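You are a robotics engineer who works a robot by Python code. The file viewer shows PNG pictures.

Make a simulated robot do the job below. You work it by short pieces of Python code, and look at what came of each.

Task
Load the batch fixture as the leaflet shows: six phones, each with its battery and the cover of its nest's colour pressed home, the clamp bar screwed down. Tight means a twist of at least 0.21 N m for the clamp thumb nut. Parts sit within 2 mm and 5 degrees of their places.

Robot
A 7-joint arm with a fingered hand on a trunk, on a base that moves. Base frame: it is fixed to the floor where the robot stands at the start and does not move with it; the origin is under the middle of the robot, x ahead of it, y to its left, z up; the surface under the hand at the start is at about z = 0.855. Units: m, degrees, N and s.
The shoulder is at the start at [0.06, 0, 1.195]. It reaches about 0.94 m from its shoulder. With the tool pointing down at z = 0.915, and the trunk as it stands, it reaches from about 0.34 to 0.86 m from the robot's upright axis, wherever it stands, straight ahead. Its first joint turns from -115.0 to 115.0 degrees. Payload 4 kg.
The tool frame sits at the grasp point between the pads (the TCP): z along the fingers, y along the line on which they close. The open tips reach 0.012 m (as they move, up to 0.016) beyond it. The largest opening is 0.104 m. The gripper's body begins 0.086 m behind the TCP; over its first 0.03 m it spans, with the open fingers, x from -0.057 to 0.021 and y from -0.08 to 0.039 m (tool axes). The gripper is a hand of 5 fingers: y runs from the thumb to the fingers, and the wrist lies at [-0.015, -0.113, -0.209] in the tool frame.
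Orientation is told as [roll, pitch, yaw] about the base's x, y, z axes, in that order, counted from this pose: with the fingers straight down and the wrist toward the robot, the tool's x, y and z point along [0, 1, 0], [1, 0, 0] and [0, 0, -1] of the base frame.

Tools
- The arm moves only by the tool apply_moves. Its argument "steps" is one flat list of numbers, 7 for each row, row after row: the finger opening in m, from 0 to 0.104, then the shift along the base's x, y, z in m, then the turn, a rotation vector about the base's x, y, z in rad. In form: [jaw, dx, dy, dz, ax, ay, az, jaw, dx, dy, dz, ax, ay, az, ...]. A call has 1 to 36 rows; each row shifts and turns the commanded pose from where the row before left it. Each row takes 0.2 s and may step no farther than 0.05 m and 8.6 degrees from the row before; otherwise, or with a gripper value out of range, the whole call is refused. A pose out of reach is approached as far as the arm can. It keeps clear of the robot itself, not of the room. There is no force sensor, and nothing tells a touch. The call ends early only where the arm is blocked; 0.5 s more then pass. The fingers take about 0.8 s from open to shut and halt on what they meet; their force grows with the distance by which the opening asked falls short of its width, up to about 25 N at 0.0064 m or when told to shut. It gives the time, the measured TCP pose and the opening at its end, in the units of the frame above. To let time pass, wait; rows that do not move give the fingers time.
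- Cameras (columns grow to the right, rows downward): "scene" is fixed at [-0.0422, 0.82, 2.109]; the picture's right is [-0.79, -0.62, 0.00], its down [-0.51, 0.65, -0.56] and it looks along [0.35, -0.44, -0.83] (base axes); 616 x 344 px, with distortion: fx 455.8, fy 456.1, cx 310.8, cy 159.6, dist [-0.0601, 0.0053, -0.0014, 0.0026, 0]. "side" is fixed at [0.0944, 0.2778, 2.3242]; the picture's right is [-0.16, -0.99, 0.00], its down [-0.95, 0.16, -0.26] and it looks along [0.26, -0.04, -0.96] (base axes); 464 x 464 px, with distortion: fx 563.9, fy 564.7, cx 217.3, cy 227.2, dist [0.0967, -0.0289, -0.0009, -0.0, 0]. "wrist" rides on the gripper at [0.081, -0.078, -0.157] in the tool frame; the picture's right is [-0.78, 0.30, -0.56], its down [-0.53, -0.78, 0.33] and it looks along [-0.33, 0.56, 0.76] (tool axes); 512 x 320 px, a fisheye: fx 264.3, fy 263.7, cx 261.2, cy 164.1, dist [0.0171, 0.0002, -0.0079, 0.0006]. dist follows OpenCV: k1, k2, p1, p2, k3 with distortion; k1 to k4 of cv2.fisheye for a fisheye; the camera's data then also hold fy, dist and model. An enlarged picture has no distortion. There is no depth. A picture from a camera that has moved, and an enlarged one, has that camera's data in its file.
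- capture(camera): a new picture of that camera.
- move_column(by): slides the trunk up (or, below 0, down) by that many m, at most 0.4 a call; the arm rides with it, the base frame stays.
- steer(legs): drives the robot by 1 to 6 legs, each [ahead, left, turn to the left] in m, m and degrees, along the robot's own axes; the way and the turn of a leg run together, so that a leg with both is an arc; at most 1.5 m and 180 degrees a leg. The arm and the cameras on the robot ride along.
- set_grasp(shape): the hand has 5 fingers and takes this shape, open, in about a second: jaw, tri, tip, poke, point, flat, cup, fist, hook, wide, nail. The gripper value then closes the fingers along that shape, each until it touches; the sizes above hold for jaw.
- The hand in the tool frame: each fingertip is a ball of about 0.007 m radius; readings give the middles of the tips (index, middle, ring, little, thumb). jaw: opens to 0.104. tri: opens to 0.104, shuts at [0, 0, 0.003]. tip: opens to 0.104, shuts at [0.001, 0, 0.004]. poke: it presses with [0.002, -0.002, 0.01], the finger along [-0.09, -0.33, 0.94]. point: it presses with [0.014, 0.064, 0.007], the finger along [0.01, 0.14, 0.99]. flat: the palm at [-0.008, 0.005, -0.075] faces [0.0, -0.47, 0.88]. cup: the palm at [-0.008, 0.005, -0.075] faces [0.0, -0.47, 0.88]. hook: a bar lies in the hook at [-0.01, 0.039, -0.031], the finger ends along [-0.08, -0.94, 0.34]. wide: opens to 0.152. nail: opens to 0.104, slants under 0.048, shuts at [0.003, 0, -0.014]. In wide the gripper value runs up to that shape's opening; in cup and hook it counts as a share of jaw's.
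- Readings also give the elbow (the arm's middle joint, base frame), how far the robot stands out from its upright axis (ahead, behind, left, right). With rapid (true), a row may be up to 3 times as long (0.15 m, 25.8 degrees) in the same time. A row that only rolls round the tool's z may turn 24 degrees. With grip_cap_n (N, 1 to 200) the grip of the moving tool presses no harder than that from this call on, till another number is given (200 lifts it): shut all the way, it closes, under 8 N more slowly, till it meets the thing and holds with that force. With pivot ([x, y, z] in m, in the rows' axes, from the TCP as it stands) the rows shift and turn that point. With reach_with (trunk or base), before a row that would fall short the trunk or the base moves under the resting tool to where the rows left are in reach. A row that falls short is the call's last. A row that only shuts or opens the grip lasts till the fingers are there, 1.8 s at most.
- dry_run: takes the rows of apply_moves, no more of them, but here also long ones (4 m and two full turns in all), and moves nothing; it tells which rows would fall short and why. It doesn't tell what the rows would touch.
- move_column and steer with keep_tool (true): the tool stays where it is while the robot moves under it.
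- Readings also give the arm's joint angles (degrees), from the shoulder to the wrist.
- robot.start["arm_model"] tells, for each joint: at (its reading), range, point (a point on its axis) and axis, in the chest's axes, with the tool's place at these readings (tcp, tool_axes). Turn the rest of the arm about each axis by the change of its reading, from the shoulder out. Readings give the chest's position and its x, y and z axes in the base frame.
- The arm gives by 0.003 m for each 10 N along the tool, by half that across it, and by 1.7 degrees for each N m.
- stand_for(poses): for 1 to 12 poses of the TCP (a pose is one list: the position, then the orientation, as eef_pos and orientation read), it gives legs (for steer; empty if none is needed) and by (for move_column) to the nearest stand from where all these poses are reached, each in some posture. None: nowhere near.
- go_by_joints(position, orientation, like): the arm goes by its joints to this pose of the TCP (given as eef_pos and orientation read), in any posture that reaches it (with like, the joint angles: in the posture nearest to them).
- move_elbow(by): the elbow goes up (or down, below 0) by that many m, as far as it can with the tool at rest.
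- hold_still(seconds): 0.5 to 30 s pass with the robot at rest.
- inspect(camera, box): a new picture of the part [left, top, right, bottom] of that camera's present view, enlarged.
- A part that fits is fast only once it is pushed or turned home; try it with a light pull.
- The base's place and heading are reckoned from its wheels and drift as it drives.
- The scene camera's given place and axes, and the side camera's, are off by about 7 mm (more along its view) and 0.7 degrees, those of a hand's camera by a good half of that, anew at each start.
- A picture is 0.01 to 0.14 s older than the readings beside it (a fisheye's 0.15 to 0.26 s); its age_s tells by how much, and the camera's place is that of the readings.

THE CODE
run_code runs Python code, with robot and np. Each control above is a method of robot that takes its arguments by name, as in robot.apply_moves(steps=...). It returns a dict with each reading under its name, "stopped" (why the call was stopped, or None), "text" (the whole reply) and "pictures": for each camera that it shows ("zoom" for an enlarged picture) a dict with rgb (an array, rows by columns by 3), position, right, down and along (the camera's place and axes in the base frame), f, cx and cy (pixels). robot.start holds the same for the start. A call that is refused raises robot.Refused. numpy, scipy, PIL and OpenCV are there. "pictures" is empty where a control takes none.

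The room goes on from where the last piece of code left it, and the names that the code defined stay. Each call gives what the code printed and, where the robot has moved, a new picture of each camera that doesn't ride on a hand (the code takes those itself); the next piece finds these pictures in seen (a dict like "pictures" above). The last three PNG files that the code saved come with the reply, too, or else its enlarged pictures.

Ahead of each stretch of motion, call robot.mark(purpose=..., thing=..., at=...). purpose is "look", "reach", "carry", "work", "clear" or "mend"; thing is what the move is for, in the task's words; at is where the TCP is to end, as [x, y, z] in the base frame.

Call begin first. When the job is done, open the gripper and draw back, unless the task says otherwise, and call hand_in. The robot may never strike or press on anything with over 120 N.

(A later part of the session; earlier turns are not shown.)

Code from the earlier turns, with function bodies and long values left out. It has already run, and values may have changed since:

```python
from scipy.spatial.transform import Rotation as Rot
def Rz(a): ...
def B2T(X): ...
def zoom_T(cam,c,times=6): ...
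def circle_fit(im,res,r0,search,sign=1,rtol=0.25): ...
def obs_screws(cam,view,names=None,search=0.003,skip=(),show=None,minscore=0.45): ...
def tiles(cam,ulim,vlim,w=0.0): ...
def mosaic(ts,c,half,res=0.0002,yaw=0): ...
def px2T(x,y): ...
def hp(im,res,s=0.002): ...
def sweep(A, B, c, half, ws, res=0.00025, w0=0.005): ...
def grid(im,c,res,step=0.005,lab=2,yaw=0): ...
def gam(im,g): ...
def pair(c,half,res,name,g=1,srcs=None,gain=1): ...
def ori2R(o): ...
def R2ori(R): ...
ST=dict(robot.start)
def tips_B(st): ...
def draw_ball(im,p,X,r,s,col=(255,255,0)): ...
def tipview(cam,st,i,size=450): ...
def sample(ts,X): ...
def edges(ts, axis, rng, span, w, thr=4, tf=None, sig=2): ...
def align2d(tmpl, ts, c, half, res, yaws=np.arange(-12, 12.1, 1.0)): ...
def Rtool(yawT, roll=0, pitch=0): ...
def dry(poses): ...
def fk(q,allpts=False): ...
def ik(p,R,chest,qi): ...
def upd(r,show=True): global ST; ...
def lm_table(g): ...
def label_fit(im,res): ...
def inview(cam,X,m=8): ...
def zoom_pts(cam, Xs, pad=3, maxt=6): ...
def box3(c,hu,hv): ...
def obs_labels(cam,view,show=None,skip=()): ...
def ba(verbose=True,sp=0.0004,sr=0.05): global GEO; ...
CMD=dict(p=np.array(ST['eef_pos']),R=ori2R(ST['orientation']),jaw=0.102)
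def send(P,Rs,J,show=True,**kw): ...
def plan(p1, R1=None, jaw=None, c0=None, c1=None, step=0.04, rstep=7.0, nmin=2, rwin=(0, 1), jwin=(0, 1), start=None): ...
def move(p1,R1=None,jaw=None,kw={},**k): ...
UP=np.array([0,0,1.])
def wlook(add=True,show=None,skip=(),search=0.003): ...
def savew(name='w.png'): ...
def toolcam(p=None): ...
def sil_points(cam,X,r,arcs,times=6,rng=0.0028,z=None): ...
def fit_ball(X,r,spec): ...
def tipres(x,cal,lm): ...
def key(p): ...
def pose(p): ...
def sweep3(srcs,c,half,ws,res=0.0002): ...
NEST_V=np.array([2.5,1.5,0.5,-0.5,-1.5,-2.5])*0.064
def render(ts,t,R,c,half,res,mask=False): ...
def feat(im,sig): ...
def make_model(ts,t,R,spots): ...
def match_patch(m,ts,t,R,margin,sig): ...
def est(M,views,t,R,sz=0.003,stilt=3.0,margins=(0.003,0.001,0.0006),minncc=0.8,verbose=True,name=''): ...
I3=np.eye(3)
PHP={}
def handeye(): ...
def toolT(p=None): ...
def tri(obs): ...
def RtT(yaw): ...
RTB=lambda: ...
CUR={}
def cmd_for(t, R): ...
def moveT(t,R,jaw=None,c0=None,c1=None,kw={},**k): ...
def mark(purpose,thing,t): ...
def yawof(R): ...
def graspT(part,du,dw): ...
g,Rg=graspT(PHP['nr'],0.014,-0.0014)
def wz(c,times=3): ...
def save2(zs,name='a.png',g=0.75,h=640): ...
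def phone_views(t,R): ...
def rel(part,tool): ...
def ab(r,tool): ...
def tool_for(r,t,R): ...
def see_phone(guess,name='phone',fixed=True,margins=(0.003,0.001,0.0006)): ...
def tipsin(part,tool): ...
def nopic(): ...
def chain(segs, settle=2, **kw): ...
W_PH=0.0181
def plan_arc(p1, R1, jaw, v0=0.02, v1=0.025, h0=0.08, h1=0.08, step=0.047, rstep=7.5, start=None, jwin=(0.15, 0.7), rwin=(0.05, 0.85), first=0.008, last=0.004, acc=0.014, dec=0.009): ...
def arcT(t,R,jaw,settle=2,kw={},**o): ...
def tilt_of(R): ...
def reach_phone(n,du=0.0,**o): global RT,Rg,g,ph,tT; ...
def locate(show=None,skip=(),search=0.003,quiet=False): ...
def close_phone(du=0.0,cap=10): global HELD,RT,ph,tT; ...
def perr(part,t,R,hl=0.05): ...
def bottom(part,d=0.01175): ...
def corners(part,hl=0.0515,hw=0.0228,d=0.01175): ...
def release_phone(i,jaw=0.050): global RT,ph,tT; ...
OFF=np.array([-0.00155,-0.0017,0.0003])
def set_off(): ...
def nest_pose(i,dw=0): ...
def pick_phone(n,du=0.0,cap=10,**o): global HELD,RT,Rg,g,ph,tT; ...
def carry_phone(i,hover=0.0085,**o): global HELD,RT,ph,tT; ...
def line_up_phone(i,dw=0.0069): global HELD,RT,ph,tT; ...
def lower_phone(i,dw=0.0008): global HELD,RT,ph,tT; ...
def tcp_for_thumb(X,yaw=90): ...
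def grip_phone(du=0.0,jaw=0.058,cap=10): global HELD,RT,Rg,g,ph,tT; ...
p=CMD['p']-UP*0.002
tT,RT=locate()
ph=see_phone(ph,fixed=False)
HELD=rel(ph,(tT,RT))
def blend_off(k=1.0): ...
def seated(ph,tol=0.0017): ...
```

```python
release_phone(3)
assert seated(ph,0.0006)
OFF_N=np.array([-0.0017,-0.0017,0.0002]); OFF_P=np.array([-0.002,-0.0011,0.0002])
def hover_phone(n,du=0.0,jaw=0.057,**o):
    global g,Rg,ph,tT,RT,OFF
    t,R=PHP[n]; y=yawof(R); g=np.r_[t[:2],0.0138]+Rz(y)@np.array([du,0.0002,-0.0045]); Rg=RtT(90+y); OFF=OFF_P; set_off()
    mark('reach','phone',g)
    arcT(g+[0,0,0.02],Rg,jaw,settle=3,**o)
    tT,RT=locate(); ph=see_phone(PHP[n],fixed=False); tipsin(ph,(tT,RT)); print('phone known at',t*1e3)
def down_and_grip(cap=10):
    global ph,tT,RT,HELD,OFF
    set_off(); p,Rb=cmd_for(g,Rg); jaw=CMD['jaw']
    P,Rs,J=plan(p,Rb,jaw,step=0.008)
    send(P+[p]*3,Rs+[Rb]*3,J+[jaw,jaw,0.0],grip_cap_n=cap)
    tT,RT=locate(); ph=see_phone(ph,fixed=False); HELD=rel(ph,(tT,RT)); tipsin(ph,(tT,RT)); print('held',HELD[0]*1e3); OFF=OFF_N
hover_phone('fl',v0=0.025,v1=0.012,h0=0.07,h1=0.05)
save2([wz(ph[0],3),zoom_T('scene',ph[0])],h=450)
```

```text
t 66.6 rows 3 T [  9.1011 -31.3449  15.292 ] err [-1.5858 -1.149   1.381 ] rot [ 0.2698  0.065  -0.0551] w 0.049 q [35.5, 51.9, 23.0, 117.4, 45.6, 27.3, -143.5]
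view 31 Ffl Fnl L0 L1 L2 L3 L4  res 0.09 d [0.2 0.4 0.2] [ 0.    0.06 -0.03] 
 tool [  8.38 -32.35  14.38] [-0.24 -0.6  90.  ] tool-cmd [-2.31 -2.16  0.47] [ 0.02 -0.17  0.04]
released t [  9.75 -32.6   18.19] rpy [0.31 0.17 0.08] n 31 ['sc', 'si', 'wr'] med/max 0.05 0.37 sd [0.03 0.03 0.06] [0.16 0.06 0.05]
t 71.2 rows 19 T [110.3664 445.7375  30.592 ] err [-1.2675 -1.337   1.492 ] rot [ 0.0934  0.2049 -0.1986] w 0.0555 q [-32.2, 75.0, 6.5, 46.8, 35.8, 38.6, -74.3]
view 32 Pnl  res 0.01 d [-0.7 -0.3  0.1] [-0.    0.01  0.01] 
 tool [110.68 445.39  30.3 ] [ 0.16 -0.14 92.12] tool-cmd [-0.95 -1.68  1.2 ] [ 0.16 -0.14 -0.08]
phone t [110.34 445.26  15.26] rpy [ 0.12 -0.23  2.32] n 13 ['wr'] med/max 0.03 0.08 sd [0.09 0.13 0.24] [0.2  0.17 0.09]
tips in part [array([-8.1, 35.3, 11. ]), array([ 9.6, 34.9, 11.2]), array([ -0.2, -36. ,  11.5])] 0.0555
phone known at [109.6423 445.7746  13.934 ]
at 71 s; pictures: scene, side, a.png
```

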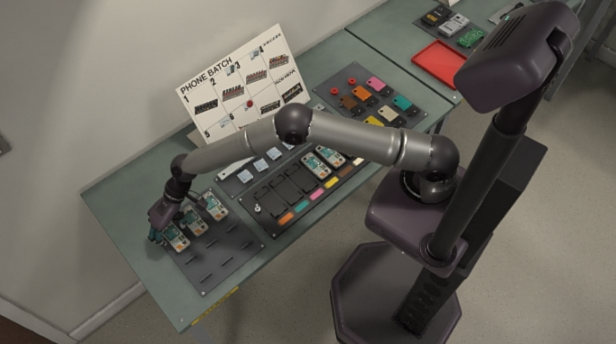

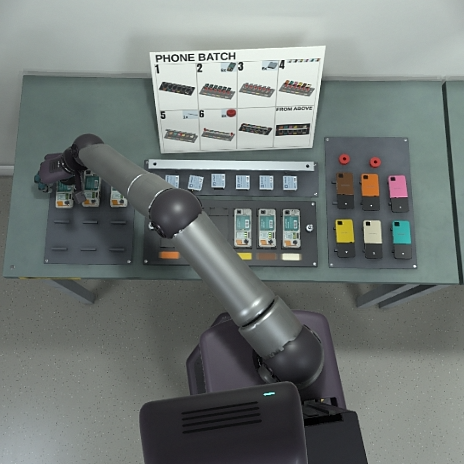

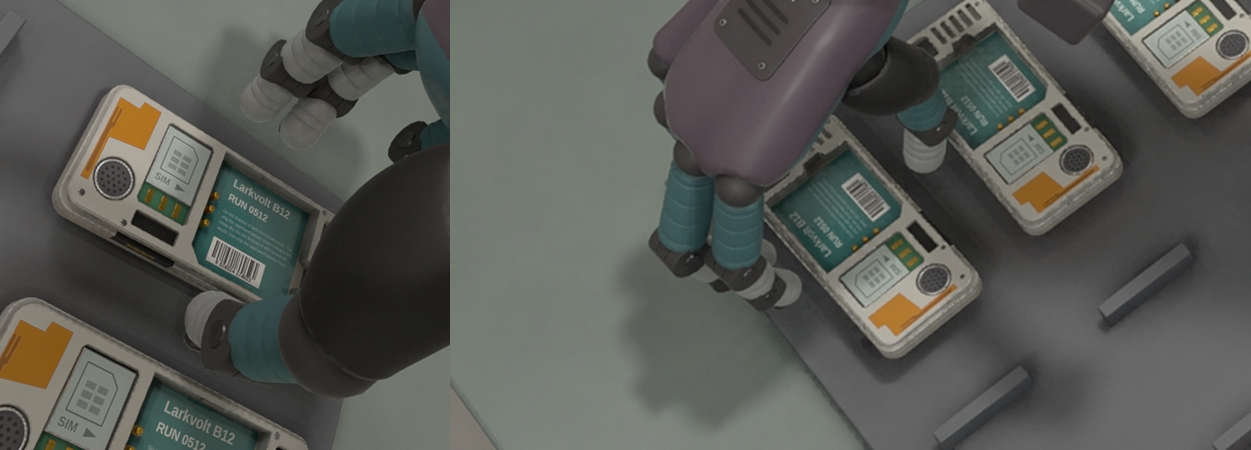

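```python
def nest_pose(i,dw=0): return np.array([0.01015,NEST_V[i]-0.0001,W_PH+dw]),I3
def place_phone(i,**o):
    carry_phone(i,**o)
    blend_off(0.9); line_up_phone(i)
    e,y,m=perr(ph,*nest_pose(i,0.0069))
    if m>0.45 or abs(e[0])>0.65: print('not lined up'); return False
    lower_phone(i,0.0015)
    if not seated(ph,0.003): print('not seated'); return False
    release_phone(i); return seated(ph,0.0006)
down_and_grip()
if HELD[0][2]<-0.0037: print(place_phone(2,v0=0.02,v1=0.012,h0=0.07,h1=0.05))
nopic()
```

```text
t 73.6 rows 7 T [110.6815 445.0812   9.392 ] err [-0.9524 -1.9933  0.292 ] rot [ 0.0926  0.2035 -0.1986] w 0.0398 q [-32.0, 77.4, 7.1, 45.6, 35.8, 37.6, -75.3]
view 33 Pnl  res 0.01 d [-0.9  0.4  0.7] [0.01 0.01 0.  ] 
 tool [110.21 444.48   9.17] [ 0.29 -0.25 92.07] tool-cmd [-1.42 -2.6   0.07] [ 0.29 -0.25 -0.13]
phone t [109.87 443.87  13.73] rpy [0.37 0.   1.99] n 13 ['wr'] med/max 0.02 0.04 sd [0.08 0.12 0.2 ] [0.17 0.15 0.09]
tips in part [array([-7.9, 27.7, -8.6]), array([ 9.5, 26.9, -8. ]), array([  0.5, -27.6,  -7.6])] 0.0398
held [ 0.3844 -0.5732 -4.5588]
t 78.2 rows 19 T [ 9.2786 32.9035 23.692 ] err [-2.9321 -1.2607  1.8538] rot [-0.1802 -0.0877  0.3048] w 0.0398 q [28.3, 51.9, 27.8, 117.2, 46.7, 21.3, -135.4]
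view 34 Pnr Fnl L0 L2  res 0.09 d [-0.3 -0.9  0.7] [-0.  0. -0.] 
 tool [10.31 32.28 23.7 ] [ 0.1   0.16 90.29] tool-cmd [-1.9  -1.88  1.87] [-0.19  0.04  0.39]
phone t [ 9.87 31.72 28.59] rpy [-0.07 -0.33  0.15] n 26 ['sc', 'si', 'wr'] med/max 0.09 0.62 sd [0.03 0.04 0.07] [0.18 0.07 0.05]
tips in part [array([-9.1, 27.1, -9.1]), array([ 9.5, 26.9, -8.3]), array([  0.2, -28.1,  -8.5])] 0.0398
error (array([-0.2796, -0.1815,  1.9903]), np.float64(0.1514405943009256), np.float64(0.31362630428902494))
t 79.4 rows 6 T [11.464  33.1756 20.992 ] err [-0.9105 -1.0105  1.6962] rot [ 0.1527 -0.1166 -0.0448] w 0.0398 q [28.5, 52.8, 27.8, 116.7, 46.9, 21.3, -135.4]
view 35 Pnr Ffl Fnl L0 L1 L2 L3  res 0.07 d [ 0.7  0.6 -0.6] [-0.01 -0.03  0.  ] 
 tool [10.72 32.98 19.6 ] [ 0.7  -0.1  89.79] tool-cmd [-1.65 -1.2   0.3 ] [ 0.09 -0.15  0.05]
phone t [ 9.8  32.29 24.8 ] rpy [ 0.31  0.46 -1.05] n 28 ['sc', 'si', 'wr'] med/max 0.05 0.35 sd [0.03 0.03 0.06] [0.18 0.06 0.05]
error (array([-0.3529,  0.388 , -0.1997]), np.float64(-1.0498077339651863), np.float64(1.3041316646854573))
not lined up
False
at 79 s; pictures: scene, side, a.png
```

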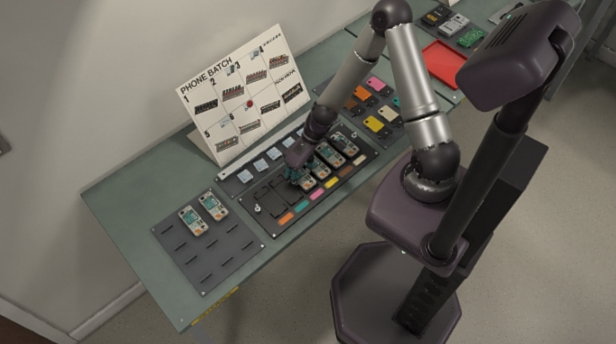

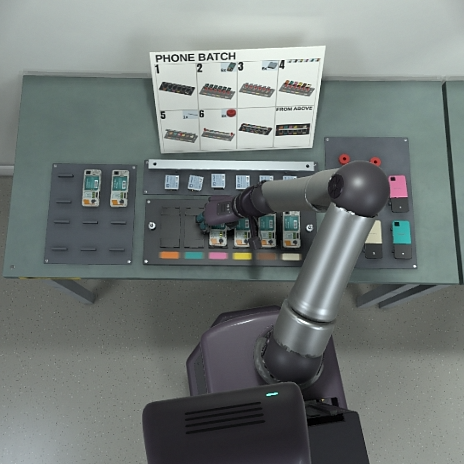

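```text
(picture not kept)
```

```python
def finish_phone(i):
    e,y,m=perr(ph,*nest_pose(i,0.0069))
    if m>0.5 or abs(e[0])>0.65: print('not lined up'); return False
    lower_phone(i,0.0015)
    if not seated(ph,0.003): print('not seated'); return False
    release_phone(i); return seated(ph,0.0006)
line_up_phone(2); tipsin(ph,(tT,RT))
print(finish_phone(2)); nopic()
```

```text
t 80.7 rows 6 T [11.2382 32.1225 20.192 ] err [-1.5179 -1.6642  0.6928] rot [0.1691 0.0408 0.0056] w 0.0393 q [27.8, 52.4, 27.3, 116.5, 46.1, 21.7, -135.3]
view 36 Pnr Fnl L0 L1 L2 L3  res 0.07 d [-0.4 -0.1 -0.4] [-0.03  0.    0.01] 
 tool [11.07 32.42 19.75] [ 0.25  0.28 90.9 ] tool-cmd [-1.68 -1.37  0.25] [ 0.09 -0.09  0.11]
phone t [10.39 31.75 24.92] rpy [-0.27 -0.7   0.67] n 28 ['sc', 'si', 'wr'] med/max 0.04 0.43 sd [0.03 0.03 0.06] [0.17 0.06 0.05]
error (array([ 0.2394, -0.1492, -0.0788]), np.float64(0.6716335317345247), np.float64(0.7353571459622378))
tips in part [array([-8.9, 27.2, -9.2]), array([ 9.7, 27. , -8.6]), array([  0.4, -28. ,  -8.9])] 0.0393
not lined up
False
at 81 s; pictures: scene, side, a.png
```

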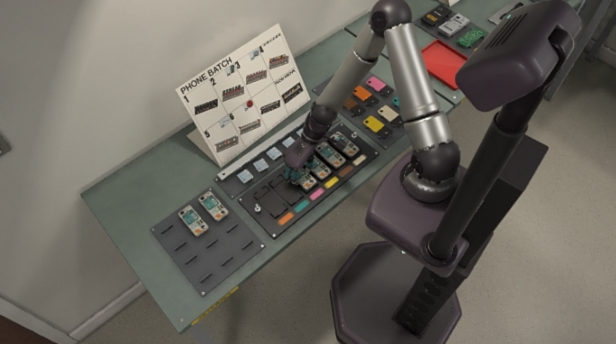

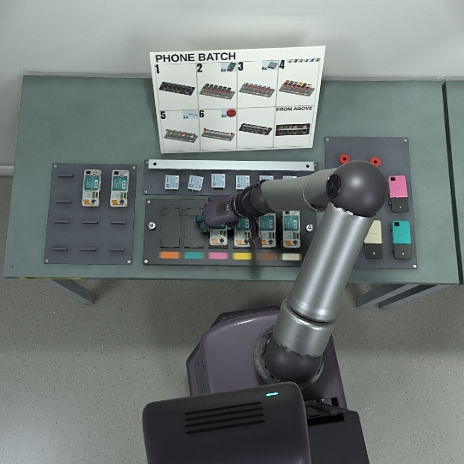

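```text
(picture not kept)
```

```python
HELD=rel((ph[0],Rot.from_euler('xyz',[-0.15,-0.35,0.52],degrees=True).as_matrix()),(tT,RT))
lower_phone(2,0.0015)
if seated(ph,0.003): release_phone(2)
save2([wz(ph[0],3),zoom_T('scene',ph[0])],h=450)
```

```text
t 82.2 rows 7 T [11.3511 32.649  14.192 ] err [-1.14   -1.2942  0.0164] rot [ 0.0189 -0.2108 -0.0756] w 0.0392 q [28.4, 53.5, 27.8, 116.5, 46.4, 20.6, -135.9]
view 37 Pnr Ffl Fnl L0 L1 L2  res 0.15 d [ 0.6 -0.8  0.3] [-0.05  0.05 -0.03] 
 tool [10.44 32.63 14.84] [ 0.27  0.24 90.42] tool-cmd [-2.05 -1.31  0.66] [-0.24  0.02  0.14]
phone t [ 9.83 31.92 20.08] rpy [-0.29 -0.71  0.52] n 28 ['sc', 'si', 'wr'] med/max 0.1 0.6 sd [0.03 0.04 0.07] [0.21 0.07 0.05]
tips in part [array([-8.9, 27.4, -9.3]), array([ 9.7, 27. , -8.7]), array([  0.4, -26.7,  -8.5])] 0.0392
t 84.1 rows 3 T [11.5988 32.387  13.692 ] err [-0.8923 -1.5562 -0.4836] rot [-0.0811 -0.2112 -0.0755] w 0.0498 q [28.3, 53.5, 27.7, 116.5, 46.4, 20.6, -135.9]
view 38 Pnr Ffl Fnl L0 L2 L3  res 0.12 d [ 0.6 -1.   0.3] [-0.03  0.03 -0.03] 
 tool [10.72 32.34 14.34] [ 0.28  0.31 90.4 ] tool-cmd [-1.77 -1.6   0.17] [-0.23  0.09  0.13]
released t [10.19 31.31 18.24] rpy [0.28 0.25 0.17] n 28 ['sc', 'si', 'wr'] med/max 0.08 0.53 sd [0.03 0.04 0.06] [0.19 0.07 0.05]
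at 84 s; pictures: scene, side, a.png
```

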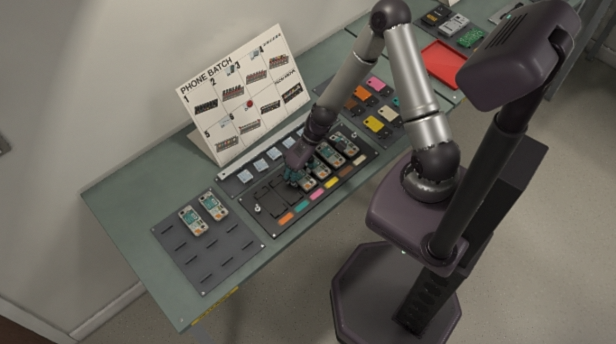

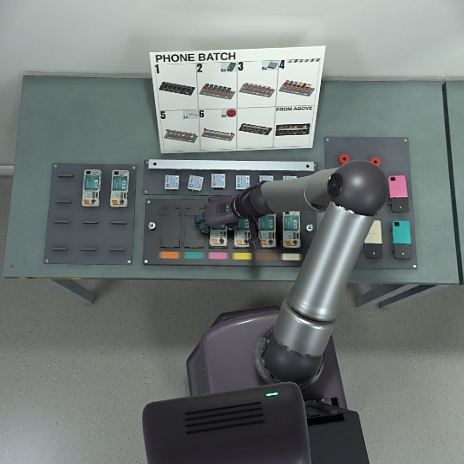

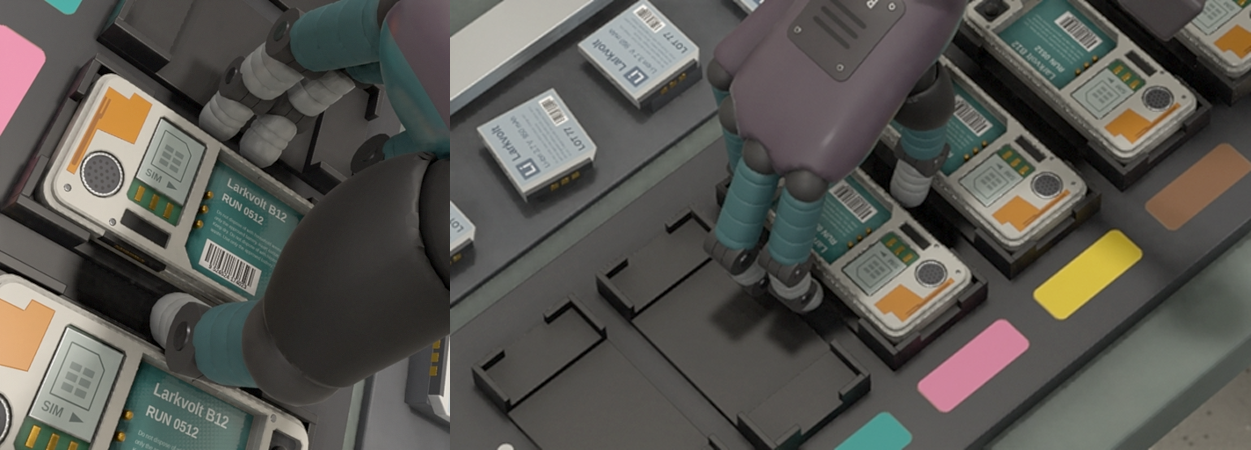

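```python
print(ST['fingertips'])
z=zoom_T('wrist',tT+RT@np.array([0.008,0.038,-0.015]),4); zs=zoom_T('scene',tT+RT@np.array([0.0,0.038,-0.015])); zd=zoom_T('side',tT+RT@np.array([0.0,0.038,-0.015]))
save2([z,zs,zd],h=560,g=0.6); FZ=(z,zs,zd,tT.copy(),RT.copy())
print([a['rgb'].shape for a in (z,zs,zd)])
```

```text
[[0.0091, 0.0313, 0.0037], [-0.0077, 0.032, 0.0046], [-0.0248, -0.0062, -0.0556], [-0.0356, -0.009, -0.0623], [-0.0001, -0.032, 0.003]]
[(512, 512, 3), (346, 616, 3), (464, 464, 3)]
at 84 s; pictures: none, as the robot has not moved
```

```python
save2([z,zs,zd],'f.png',h=560,g=0.6)
```

```text
at 84 s; pictures: none, as the robot has not moved
```

View /workdir/runs/start0/f.png

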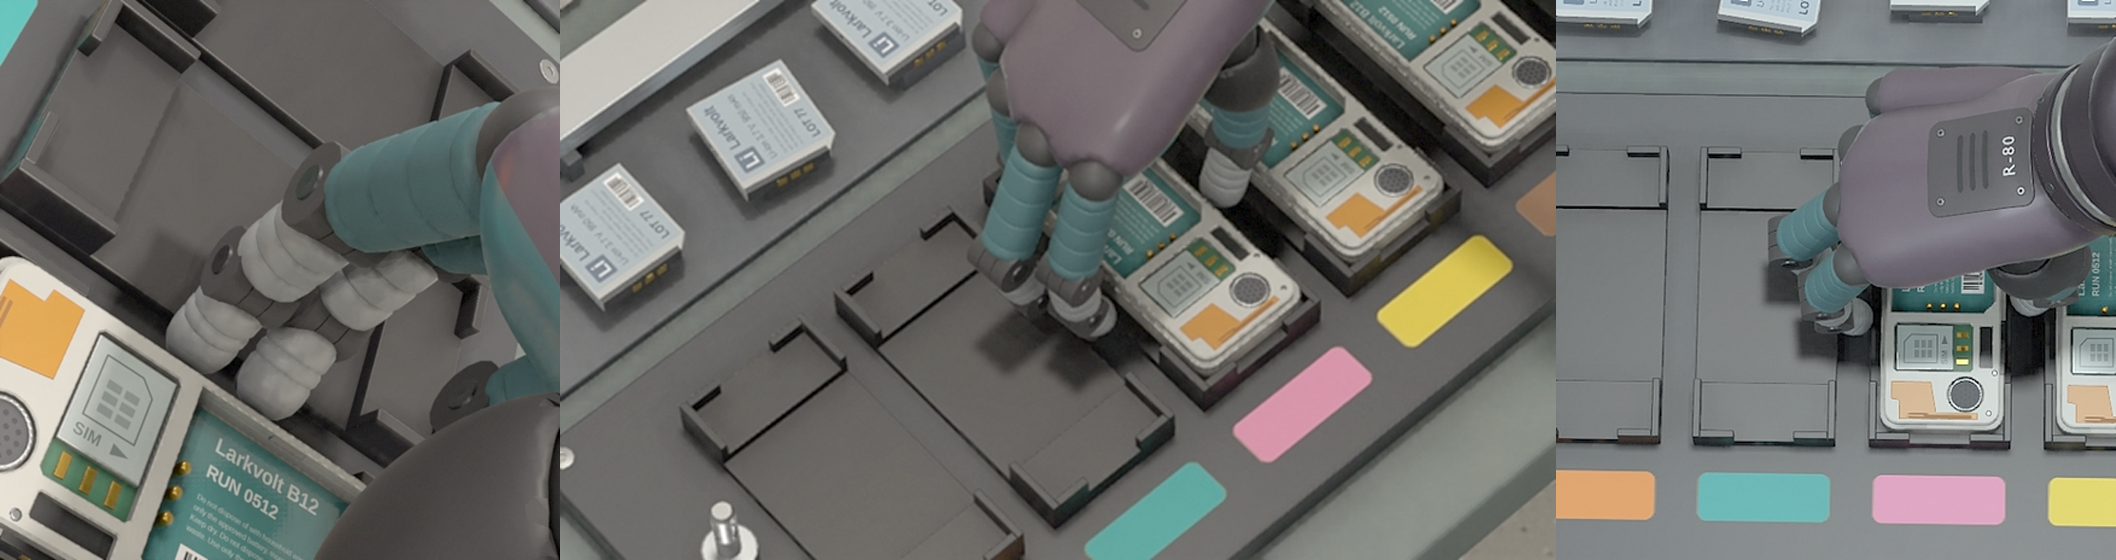

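```python
kw_,ks,kd=512/560,346/560,464/560
for n,ob in dict(iPIP=[(z,np.array([309,183])*kw_),(zs,np.array([520,289])*ks)],iDIP=[(z,np.array([220,262])*kw_),(zs,np.array([538,320])*ks)],
                 mPIP=[(zs,np.array([458,275])*ks),(zd,np.array([1794-1557,262])*kd)],iPIP2=[(zs,np.array([520,289])*ks),(zd,np.array([1825-1557,311])*kd)]).items():
    X,e=tri(ob); print(n,((X-tT)@RT*1e3).round(1),e)
```

```text
iPIP [ 17.6  43.3 -34.9] [array([2.8, 1. ]), array([0.6, 0.8])]
iDIP [ 17.8  37.6 -11. ] [array([-1.3, -0.5]), array([-0.3, -0.4])]
mPIP [ -2.1  52.9 -31.4] [array([-0.1, -0. ]), array([0.1, 0.1])]
iPIP2 [ 15.5  41.7 -31.2] [array([0.6, 0.2]), array([-0.4, -0.7])]
at 84 s; pictures: none, as the robot has not moved
```

```python
OFFY=0.12
def blend_off(k=0.9):
    o=CUR['t']-B2T(CUR['cp']); CUR['t']=CUR['t']+k*(OFF-o)*[0.5,1,0.8]
    y=R2ori(CUR['R'])[2]-R2ori(RTB().T@CUR['cR'])[2]; CUR['R']=Rz(k*(OFFY-y))@CUR['R']
hover_phone('fm',v0=0.025,v1=0.012,h0=0.07,h1=0.05)
d=(tT-ph[0])*1e3; print(d)
assert abs(d[1])<2.2
down_and_grip()
if HELD[0][2]<-0.0037: print(place_phone(1,v0=0.02,v1=0.012,h0=0.07,h1=0.05))
nopic()
```

```text
t 88.3 rows 17 T [117.6887 376.7854  29.992 ] err [0.6466 0.5644 0.892 ] rot [ 0.0987 -0.1006  0.0215] w 0.0554 q [-24.2, 67.8, 10.8, 63.0, 38.5, 32.0, -83.9]
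view 39 Pfl Pnl  res 0.02 d [ 0.3  0.3 -0.5] [ 0.    0.02 -0.02] 
 tool [116.87 376.11  28.98] [ 0.01 -0.12 89.94] tool-cmd [-0.17 -0.12 -0.12] [ 0.01 -0.12  0.06]
phone t [115.12 375.18  13.66] rpy [ 0.1  -0.09 -0.07] n 13 ['wr'] med/max 0.02 0.05 sd [0.09 0.12 0.24] [0.2  0.17 0.09]
tips in part [array([-7.5, 35.3, 11. ]), array([10.1, 36.2, 11.4]), array([  1.9, -34.8,  12.1])] 0.0554
phone known at [115.0421 374.921   14.0485]
[ 1.7517  0.9212 15.3174]
t 91.1 rows 7 T [116.1646 375.6119   8.792 ] err [-0.8775 -0.6091 -0.308 ] rot [ 0.1    -0.0002  0.0216] w 0.0397 q [-23.6, 70.3, 11.8, 62.3, 38.5, 30.6, -85.3]
view 40  res None d [0. 0. 0.] [0. 0. 0.] 
 tool [116.81 373.79   8.8 ] [-0.02 -0.13 89.89] tool-cmd [-0.23 -2.43 -0.3 ] [-0.02 -0.13  0.01]
phone t [116.19 373.37  13.57] rpy [-0.01 -0.11 -0.6 ] n 13 ['wr'] med/max 0.02 0.05 sd [0.09 0.12 0.2 ] [0.17 0.15 0.09]
tips in part [array([-7.7, 27.8, -8.2]), array([ 8.2, 28.4, -8.4]), array([  0.9, -28.8,  -7.7])] 0.0397
held [ 0.6102 -0.4186 -4.7727]
t 94.4 rows 16 T [11.7139 95.8132 24.792 ] err [-0.7354 -2.2228  3.1646] rot [-0.5466 -0.0896 -0.163 ] w 0.0355 q [21.2, 53.5, 31.7, 114.9, 46.6, 15.7, -127.7]
view 41 Pnr Fnl L2  res 0.05 d [ 0.  -0.1  0.7] [ 0.01 -0.   -0.01] 
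 tool [10.71 95.24 24.63] [ 0.05  0.4  90.34] tool-cmd [-1.74 -2.79  3.  ] [-0.04  0.55 -0.02]
phone t [10.38 94.65 22.85] rpy [-3.18  0.26  0.97] n 29 ['sc', 'si', 'wr'] med/max 0.05 0.24 sd [0.03 0.03 0.06] [0.16 0.06 0.05]
tips in part [array([-8.5, 25.5, -1.1]), array([ 9.5, 25.7, -0.5]), array([  1.1, -26.6,  -3. ])] 0.0355
error (array([ 0.2257, -1.2512, -3.7457]), np.float64(0.9657393749546258), np.float64(2.093937834191583))
t 96.3 rows 6 T [10.954  96.6978 27.292 ] err [-1.252  -1.5016  1.4684] rot [-0.0267  0.1369 -0.0607] w 0.0365 q [27.0, 56.3, 36.0, 115.7, 47.2, 14.9, -131.6]
view 42 Pnr Fnl L0 L2  res 0.06 d [-1.1  0.1  0.7] [-0.01  0.01  0.08] 
 tool [11.   95.3  26.99] [ 0.   -3.25 89.43] tool-cmd [-1.21 -2.9   1.17] [0.14 0.08 0.16]
phone t [10.32 94.52 24.92] rpy [ 1.65 -0.05  0.1 ] n 27 ['sc', 'si', 'wr'] med/max 0.09 0.41 sd [0.03 0.04 0.07] [0.19 0.07 0.05]
error (array([ 0.1694, -1.3846, -0.0764]), np.float64(0.1042872035966349), np.float64(1.4755949914181576))
not lined up
False
at 96 s; pictures: scene, side, a.png
```

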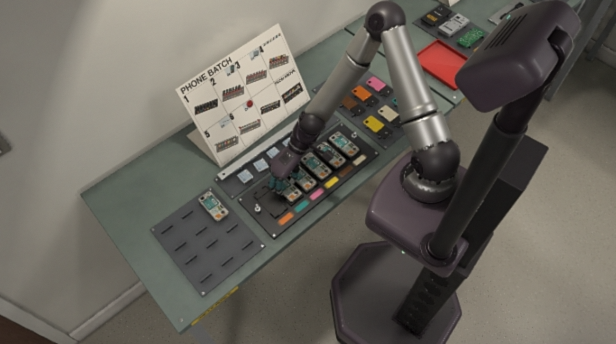

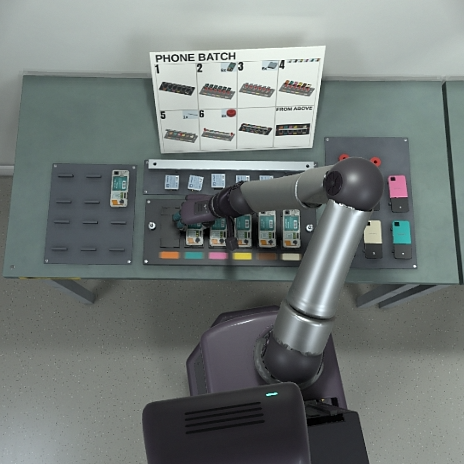

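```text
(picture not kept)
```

```python
tipsin(ph,(tT,RT)); print(ST['fingertips'])
blend_off(0.5)
line_up_phone(1,0.0072); tipsin(ph,(tT,RT))
save2([wz(ph[0],3),zoom_T('scene',ph[0])],h=600)
```

```text
tips in part [array([-8.1, 25.8, -1.4]), array([ 9.9, 26. , -0.9]), array([  0.7, -26. ,  -1.6])] 0.0365
[[0.0091, 0.0247, 0.0041], [-0.0089, 0.0252, 0.0036], [-0.0252, -0.0042, -0.0651], [-0.0371, -0.0048, -0.0712], [-0.0003, -0.0269, 0.0029]]
t 97.6 rows 6 T [12.0046 97.0803 27.892 ] err [-0.1591 -1.9631  1.3276] rot [-0.078   0.1061  0.3205] w 0.038 q [24.6, 55.0, 34.5, 115.5, 47.1, 14.7, -129.7]
view 43 Pnr Fnl L0 L1 L2  res 0.07 d [-0.3  0.9  0.1] [-0.02 -0.   -0.02] 
 tool [10.83 97.04 25.8 ] [ 0.04 -1.64 89.56] tool-cmd [-1.33 -2.01 -0.76] [0.14 0.04 0.37]
phone t [ 9.81 95.69 23.97] rpy [ 0.35 -2.24 -1.02] n 27 ['sc', 'si', 'wr'] med/max 0.05 0.34 sd [0.03 0.04 0.06] [0.18 0.07 0.05]
error (array([-0.3369, -0.2149, -1.3312]), np.float64(-1.0186344530915483), np.float64(1.1037859138541735))
tips in part [array([-8.4, 26.1, -1.4]), array([ 9.6, 26.7, -1.6]), array([  0.3, -25.9,  -2.3])] 0.038
at 98 s; pictures: scene, side, a.png
```

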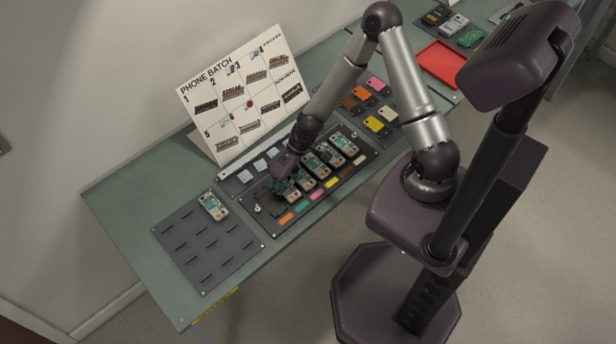

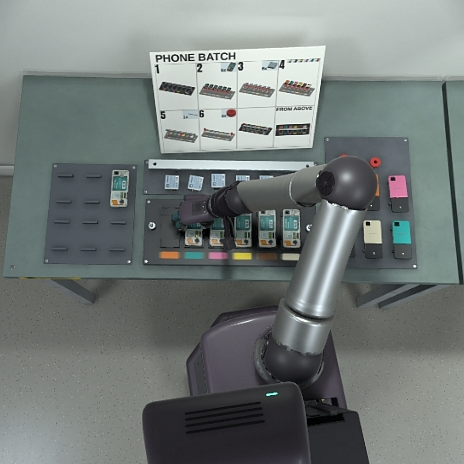

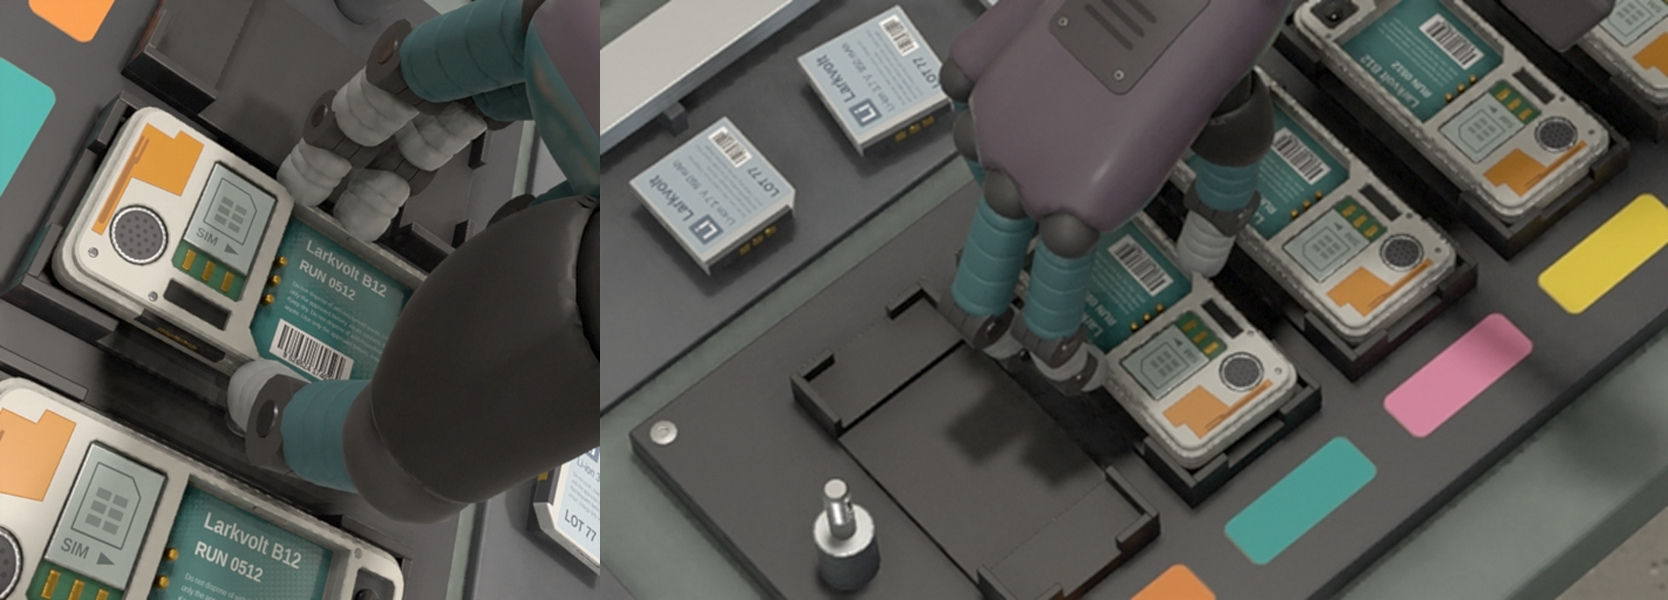

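```python
print(corners(ph)*1e3-[0,96,0])
Rp=Rot.from_euler('xyz',[0.2,-2.0,0.0],degrees=True).as_matrix()
chain([(*tool_for(HELD,np.array([0.0098,0.0959,0.0237]),Rp),0.0,dict(nmin=2))],settle=4)
tT,RT=locate(); ph=see_phone(ab(HELD,(tT,RT)),margins=(0.002,0.0006)); HELD=rel(ph,(tT,RT)); tipsin(ph,(tT,RT))
print(corners(ph)*1e3-[0,96,0]); nopic()
```

```text
[[-40.7794  23.4603  10.3564]
 [-41.579  -22.1318  10.0754]
 [ 62.1257  21.6306  14.3805]
 [ 61.3261 -23.9615  14.0995]]
t 98.9 rows 6 T [11.8555 97.3591 27.592 ] err [-0.2787 -1.9218  1.3042] rot [ 0.0738 -0.134   0.2075] w 0.0369 q [23.9, 54.8, 33.8, 115.1, 46.5, 15.7, -129.5]
view 44 Pnr Fnl L0 L1 L2  res 0.09 d [-0.7 -0.5 -0.7] [-0.04  0.01  0.06] 
 tool [10.66 97.38 25.72] [ 0.   -1.61 90.5 ] tool-cmd [-1.48 -1.9  -0.57] [-0.13 -0.08  0.31]
phone t [ 9.8  95.88 23.82] rpy [ 1.02 -1.3  -0.26] n 27 ['sc', 'si', 'wr'] med/max 0.07 0.54 sd [0.03 0.04 0.07] [0.19 0.07 0.05]
tips in part [array([-8.4, 25.7, -1.7]), array([ 9.4, 26.9, -1.7]), array([  1.9, -27.1,  -0.7])] 0.0369
[[-41.3188  23.1238  11.3083]
 [-41.5108 -22.4685  10.4955]
 [ 61.6535  22.6486  13.649 ]
 [ 61.4615 -22.9438  12.8361]]
at 99 s; pictures: scene, side, a.png
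```

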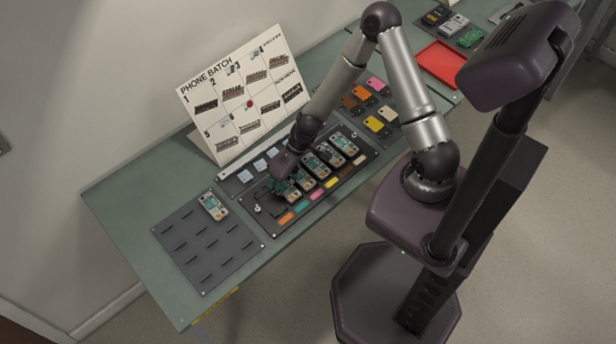

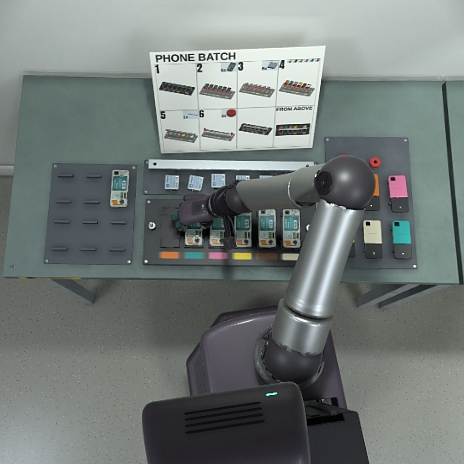

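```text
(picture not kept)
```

```python
p0=CMD['p'].copy()
send([p0-UP*d for d in (0.001,0.0025,0.004,0.0054,0.0054,0.0054)],[CMD['R']]*6,[0.0]*6)
tT,RT=locate(); ph=see_phone(ab(HELD,(tT,RT))); tipsin(ph,(tT,RT))
if seated(ph,0.003): release_phone(1)
save2([wz(ph[0],3),zoom_T('scene',ph[0])],h=450)
```

```text
t 100.2 rows 6 T [10.7855 97.6835 21.492 ] err [-1.3486 -1.5975  0.6042] rot [ 0.0738 -0.134   0.2075] w 0.0368 q [24.1, 56.0, 34.0, 114.9, 46.3, 15.0, -130.0]
view 45 Pnr Fnl L0 L2  res 0.09 d [ 0.9 -0.7  0.5] [-0.01 -0.01  0.09] 
 tool [10.14 97.29 20.41] [ 0.07 -1.57 90.47] tool-cmd [-2.   -1.99 -0.48] [-0.06 -0.04  0.28]
phone t [ 9.66 96.09 18.25] rpy [0.36 0.21 0.62] n 28 ['sc', 'si', 'wr'] med/max 0.06 0.36 sd [0.03 0.03 0.06] [0.17 0.06 0.05]
tips in part [array([-8.5, 27.1, -1.1]), array([ 9.5, 26.5, -0.9]), array([  1.1, -27.4,  -0.6])] 0.0368
t 102.2 rows 3 T [11.0164 97.52   20.992 ] err [-1.1178 -1.7609  0.1042] rot [ 0.0738 -0.134   0.2075] w 0.0498 q [24.2, 56.1, 34.0, 114.8, 46.3, 15.0, -130.1]
view 46 Pnr Fnl L0 L2  res 0.06 d [-0.4  1.   0.5] [-0.    0.   -0.03] 
 tool [10.41 97.17 19.79] [-0.   -1.59 90.53] tool-cmd [-1.73 -2.11 -1.1 ] [-0.14 -0.07  0.34]
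released t [ 9.66 95.77 18.4 ] rpy [0.2  0.01 0.61] n 28 ['sc', 'si', 'wr'] med/max 0.08 0.36 sd [0.03 0.04 0.06] [0.19 0.07 0.05]
at 102 s; pictures: scene, side, a.png
```

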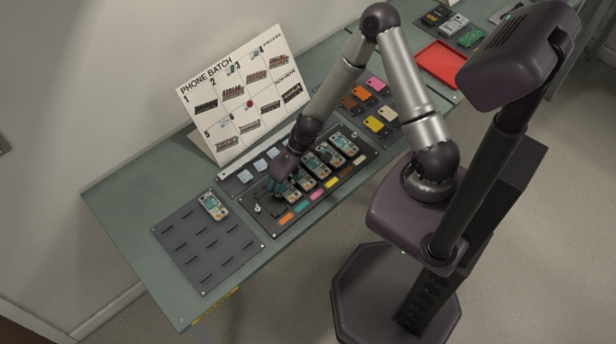

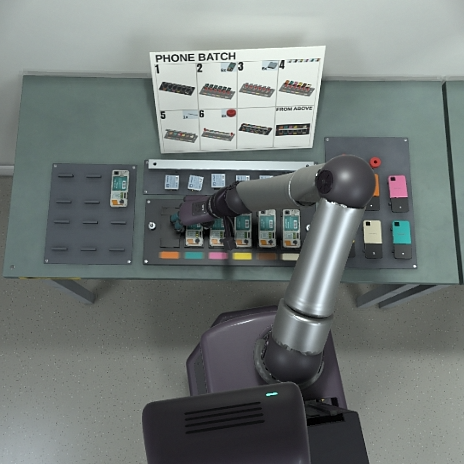

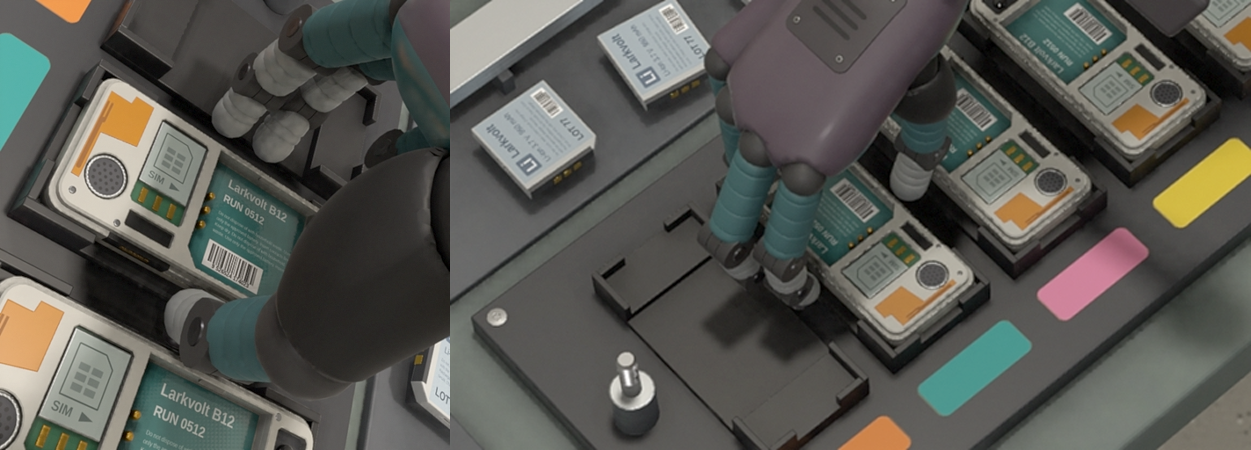

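```python
OFF_P=np.array([-0.0015,-0.0016,0.0])
hover_phone('fr',du=0.002,v0=0.03,v1=0.012,h0=0.075,h1=0.06)
d=(tT-ph[0])*1e3; print(d)
assert abs(d[1])<2.2
down_and_grip(cap=12)
def nest_pose(i,dw=0):
    if i==0:
        R=Rot.from_euler('x',ROLL0,degrees=True).as_matrix()
        return np.array([0.01015,NEST_V[0]-0.0001,W_PH+dw])-R@[0,0,-0.01175]+[0,0,-0.01175],R
    return np.array([0.01015,NEST_V[i]-0.0001,W_PH+dw]),I3
ROLL0=4.0
carry_phone(0,hover=0.016,v0=0.025,v1=0.015,h0=0.06,h1=0.06,first=0.005,acc=0.008,dec=0.007)
save2([wz(ph[0],3),zoom_T('scene',ph[0])],h=600)
```

```text
t 105.3 rows 14 T [118.0326 301.7709  28.192 ] err [-0.5407  0.0585 -1.108 ] rot [ 0.0999  0.103  -0.0192] w 0.0551 q [-13.9, 63.2, 16.0, 75.3, 39.2, 29.0, -93.8]
view 47 Pfr Bnl Ffl  res 0.09 d [0.6 0.5 0.4] [ 0.01 -0.    0.05] 
 tool [116.73 301.7   28.81] [ 0.09 -0.12 90.05] tool-cmd [-1.84 -0.02 -0.49] [ 0.09 -0.12  0.14]
phone t [114.79 300.06  14.02] rpy [-0.11 -0.29 -0.11] n 13 ['wr'] med/max 0.03 0.06 sd [0.09 0.12 0.24] [0.2  0.17 0.09]
tips in part [array([-6.9, 36.9, 10.6]), array([11.3, 36.5, 10.9]), array([  2.1, -34. ,  11.1])] 0.0551
phone known at [115.0734 299.9111  13.7887]
[ 1.939   1.6406 14.793 ]
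t 108.0 rows 7 T [117.4268 301.1601   9.392 ] err [-1.1464 -0.5523  0.092 ] rot [ 0.1002  0.0998 -0.0191] w 0.0382 q [-13.4, 65.7, 17.0, 74.6, 39.2, 27.5, -95.3]
view 48 Pfr Bnl Ffl  res 0.02 d [-1.2  0.3 -0.1] [0.   0.01 0.01] 
 tool [115.88 301.14   9.29] [ 0.08 -0.2  90.02] tool-cmd [-2.69 -0.57 -0.01] [ 0.08 -0.2   0.11]
phone t [114.59 300.12  13.89] rpy [-0.15 -0.16 -0.67] n 13 ['wr'] med/max 0.02 0.05 sd [0.09 0.12 0.2 ] [0.18 0.15 0.09]
tips in part [array([-7.2, 26.9, -8.3]), array([ 8.9, 27.3, -8.5]), array([  2.1, -28.3,  -7.7])] 0.0382
held [ 1.2963 -1.     -4.6066]
t 111.4 rows 16 T [ 13.6514 159.8552  29.792 ] err [ 0.5369 -2.2878  0.4423] rot [-0.0541  0.0988  0.0322] w 0.0383 q [18.6, 58.2, 37.8, 111.2, 47.0, 12.6, -125.2]
view 49 Pnr Fnl  res 0.07 d [-0.7  0.7  1. ] [0.02 0.01 0.02] 
 tool [ 11.61 160.39  28.96] [ 0.3  -4.26 90.64] tool-cmd [-1.51 -1.75 -0.39] [0.1  0.1  0.06]
phone t [ 10.46 158.71  33.91] rpy [ 4.82 -0.58  1.08] n 25 ['sc', 'si', 'wr'] med/max 0.17 0.61 sd [0.04 0.05 0.08] [0.28 0.09 0.07]
tips in part [array([-8.3, 27.2, -9.3]), array([ 9.4, 27.4, -8.8]), array([  1.2, -27.4,  -8.7])] 0.0383
error (array([ 0.3056, -0.3734, -0.1659]), np.float64(1.0814699603334104), np.float64(1.3171139995424097))
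at 111 s; pictures: scene, side, a.png
```

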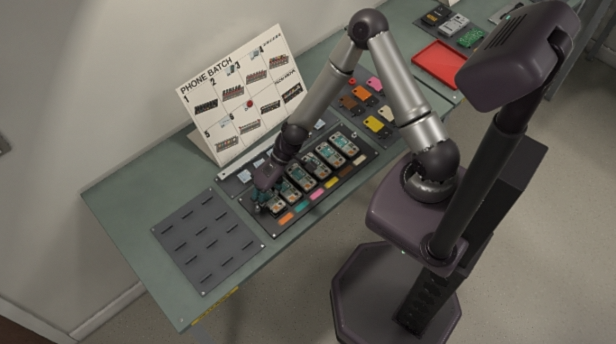

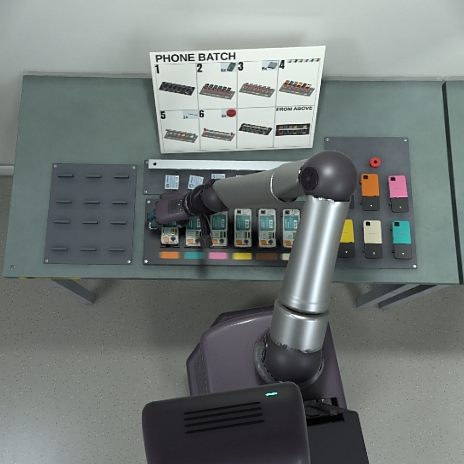

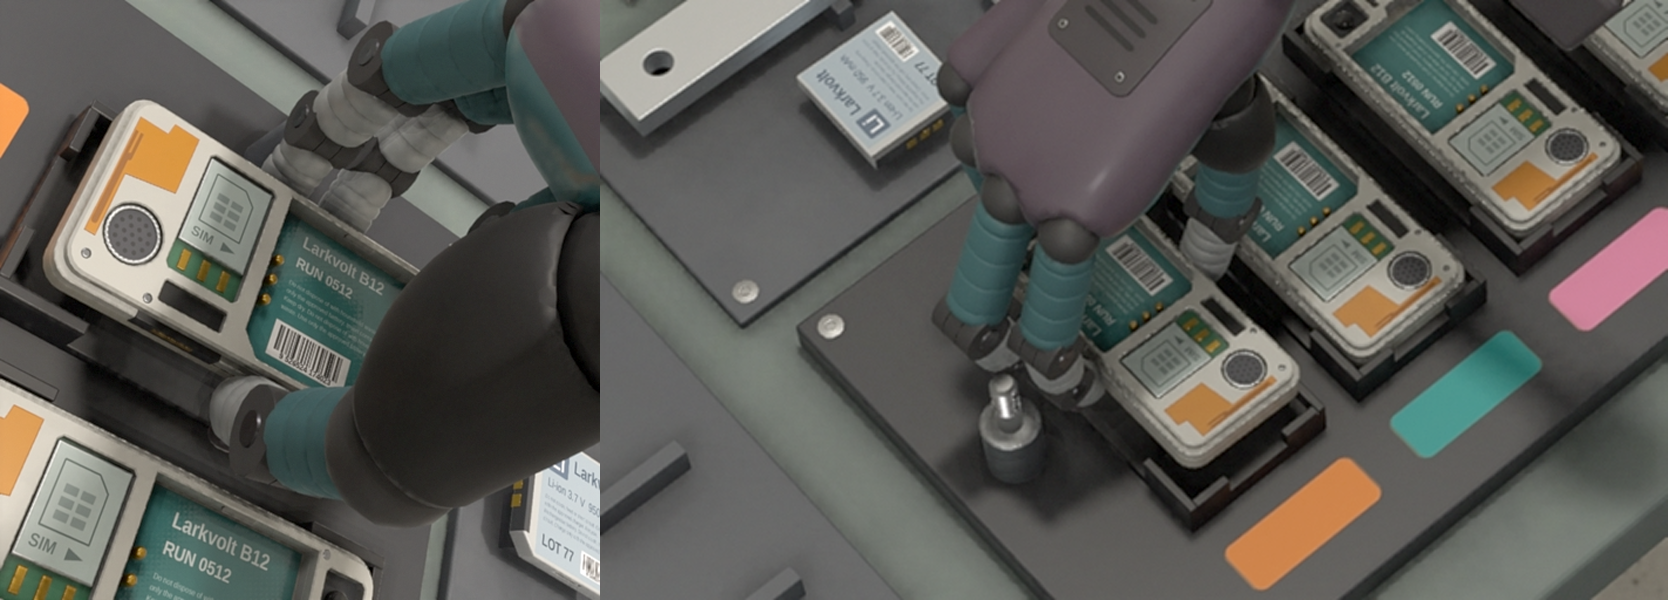

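```python
blend_off(0.5)
line_up_phone(0,0.0086); tipsin(ph,(tT,RT)); print(corners(ph)*1e3-[0,160,0])
save2([wz(ph[0],3),zoom_T('scene',ph[0])],h=600)
```

```text
t 112.9 rows 6 T [ 11.8215 161.0641  22.192 ] err [-1.0162 -1.332   0.3469] rot [0.2711 0.0207 0.1813] w 0.0388 q [18.6, 59.5, 37.9, 110.9, 47.2, 11.2, -125.1]
view 50 Pnr Fnl L0 L1  res 0.06 d [ 0.5 -0.6 -0.1] [-0.01 -0.01 -0.02] 
 tool [ 11.5  160.85  21.8 ] [ 0.73 -3.83 89.72] tool-cmd [-1.33 -1.55 -0.04] [-0.05 -0.3   0.3 ]
phone t [ 10.41 159.29  26.63] rpy [ 4.59 -0.42  0.  ] n 27 ['sc', 'si', 'wr'] med/max 0.07 0.39 sd [0.03 0.04 0.06] [0.2  0.07 0.05]
error (array([ 0.2556,  0.21  , -0.0413]), np.float64(0.0020634004239682025), np.float64(0.21183927309938483))
tips in part [array([-8.5, 27.1, -9.2]), array([ 9.2, 27.4, -8.7]), array([  0.8, -28.6,  -7.1])] 0.0388
[[-41.0216  22.9557  16.366 ]
 [-40.9933 -22.4981  12.7172]
 [ 61.9756  22.9594  17.1189]
 [ 62.0039 -22.4944  13.4701]]
at 113 s; pictures: scene, side, a.png
```

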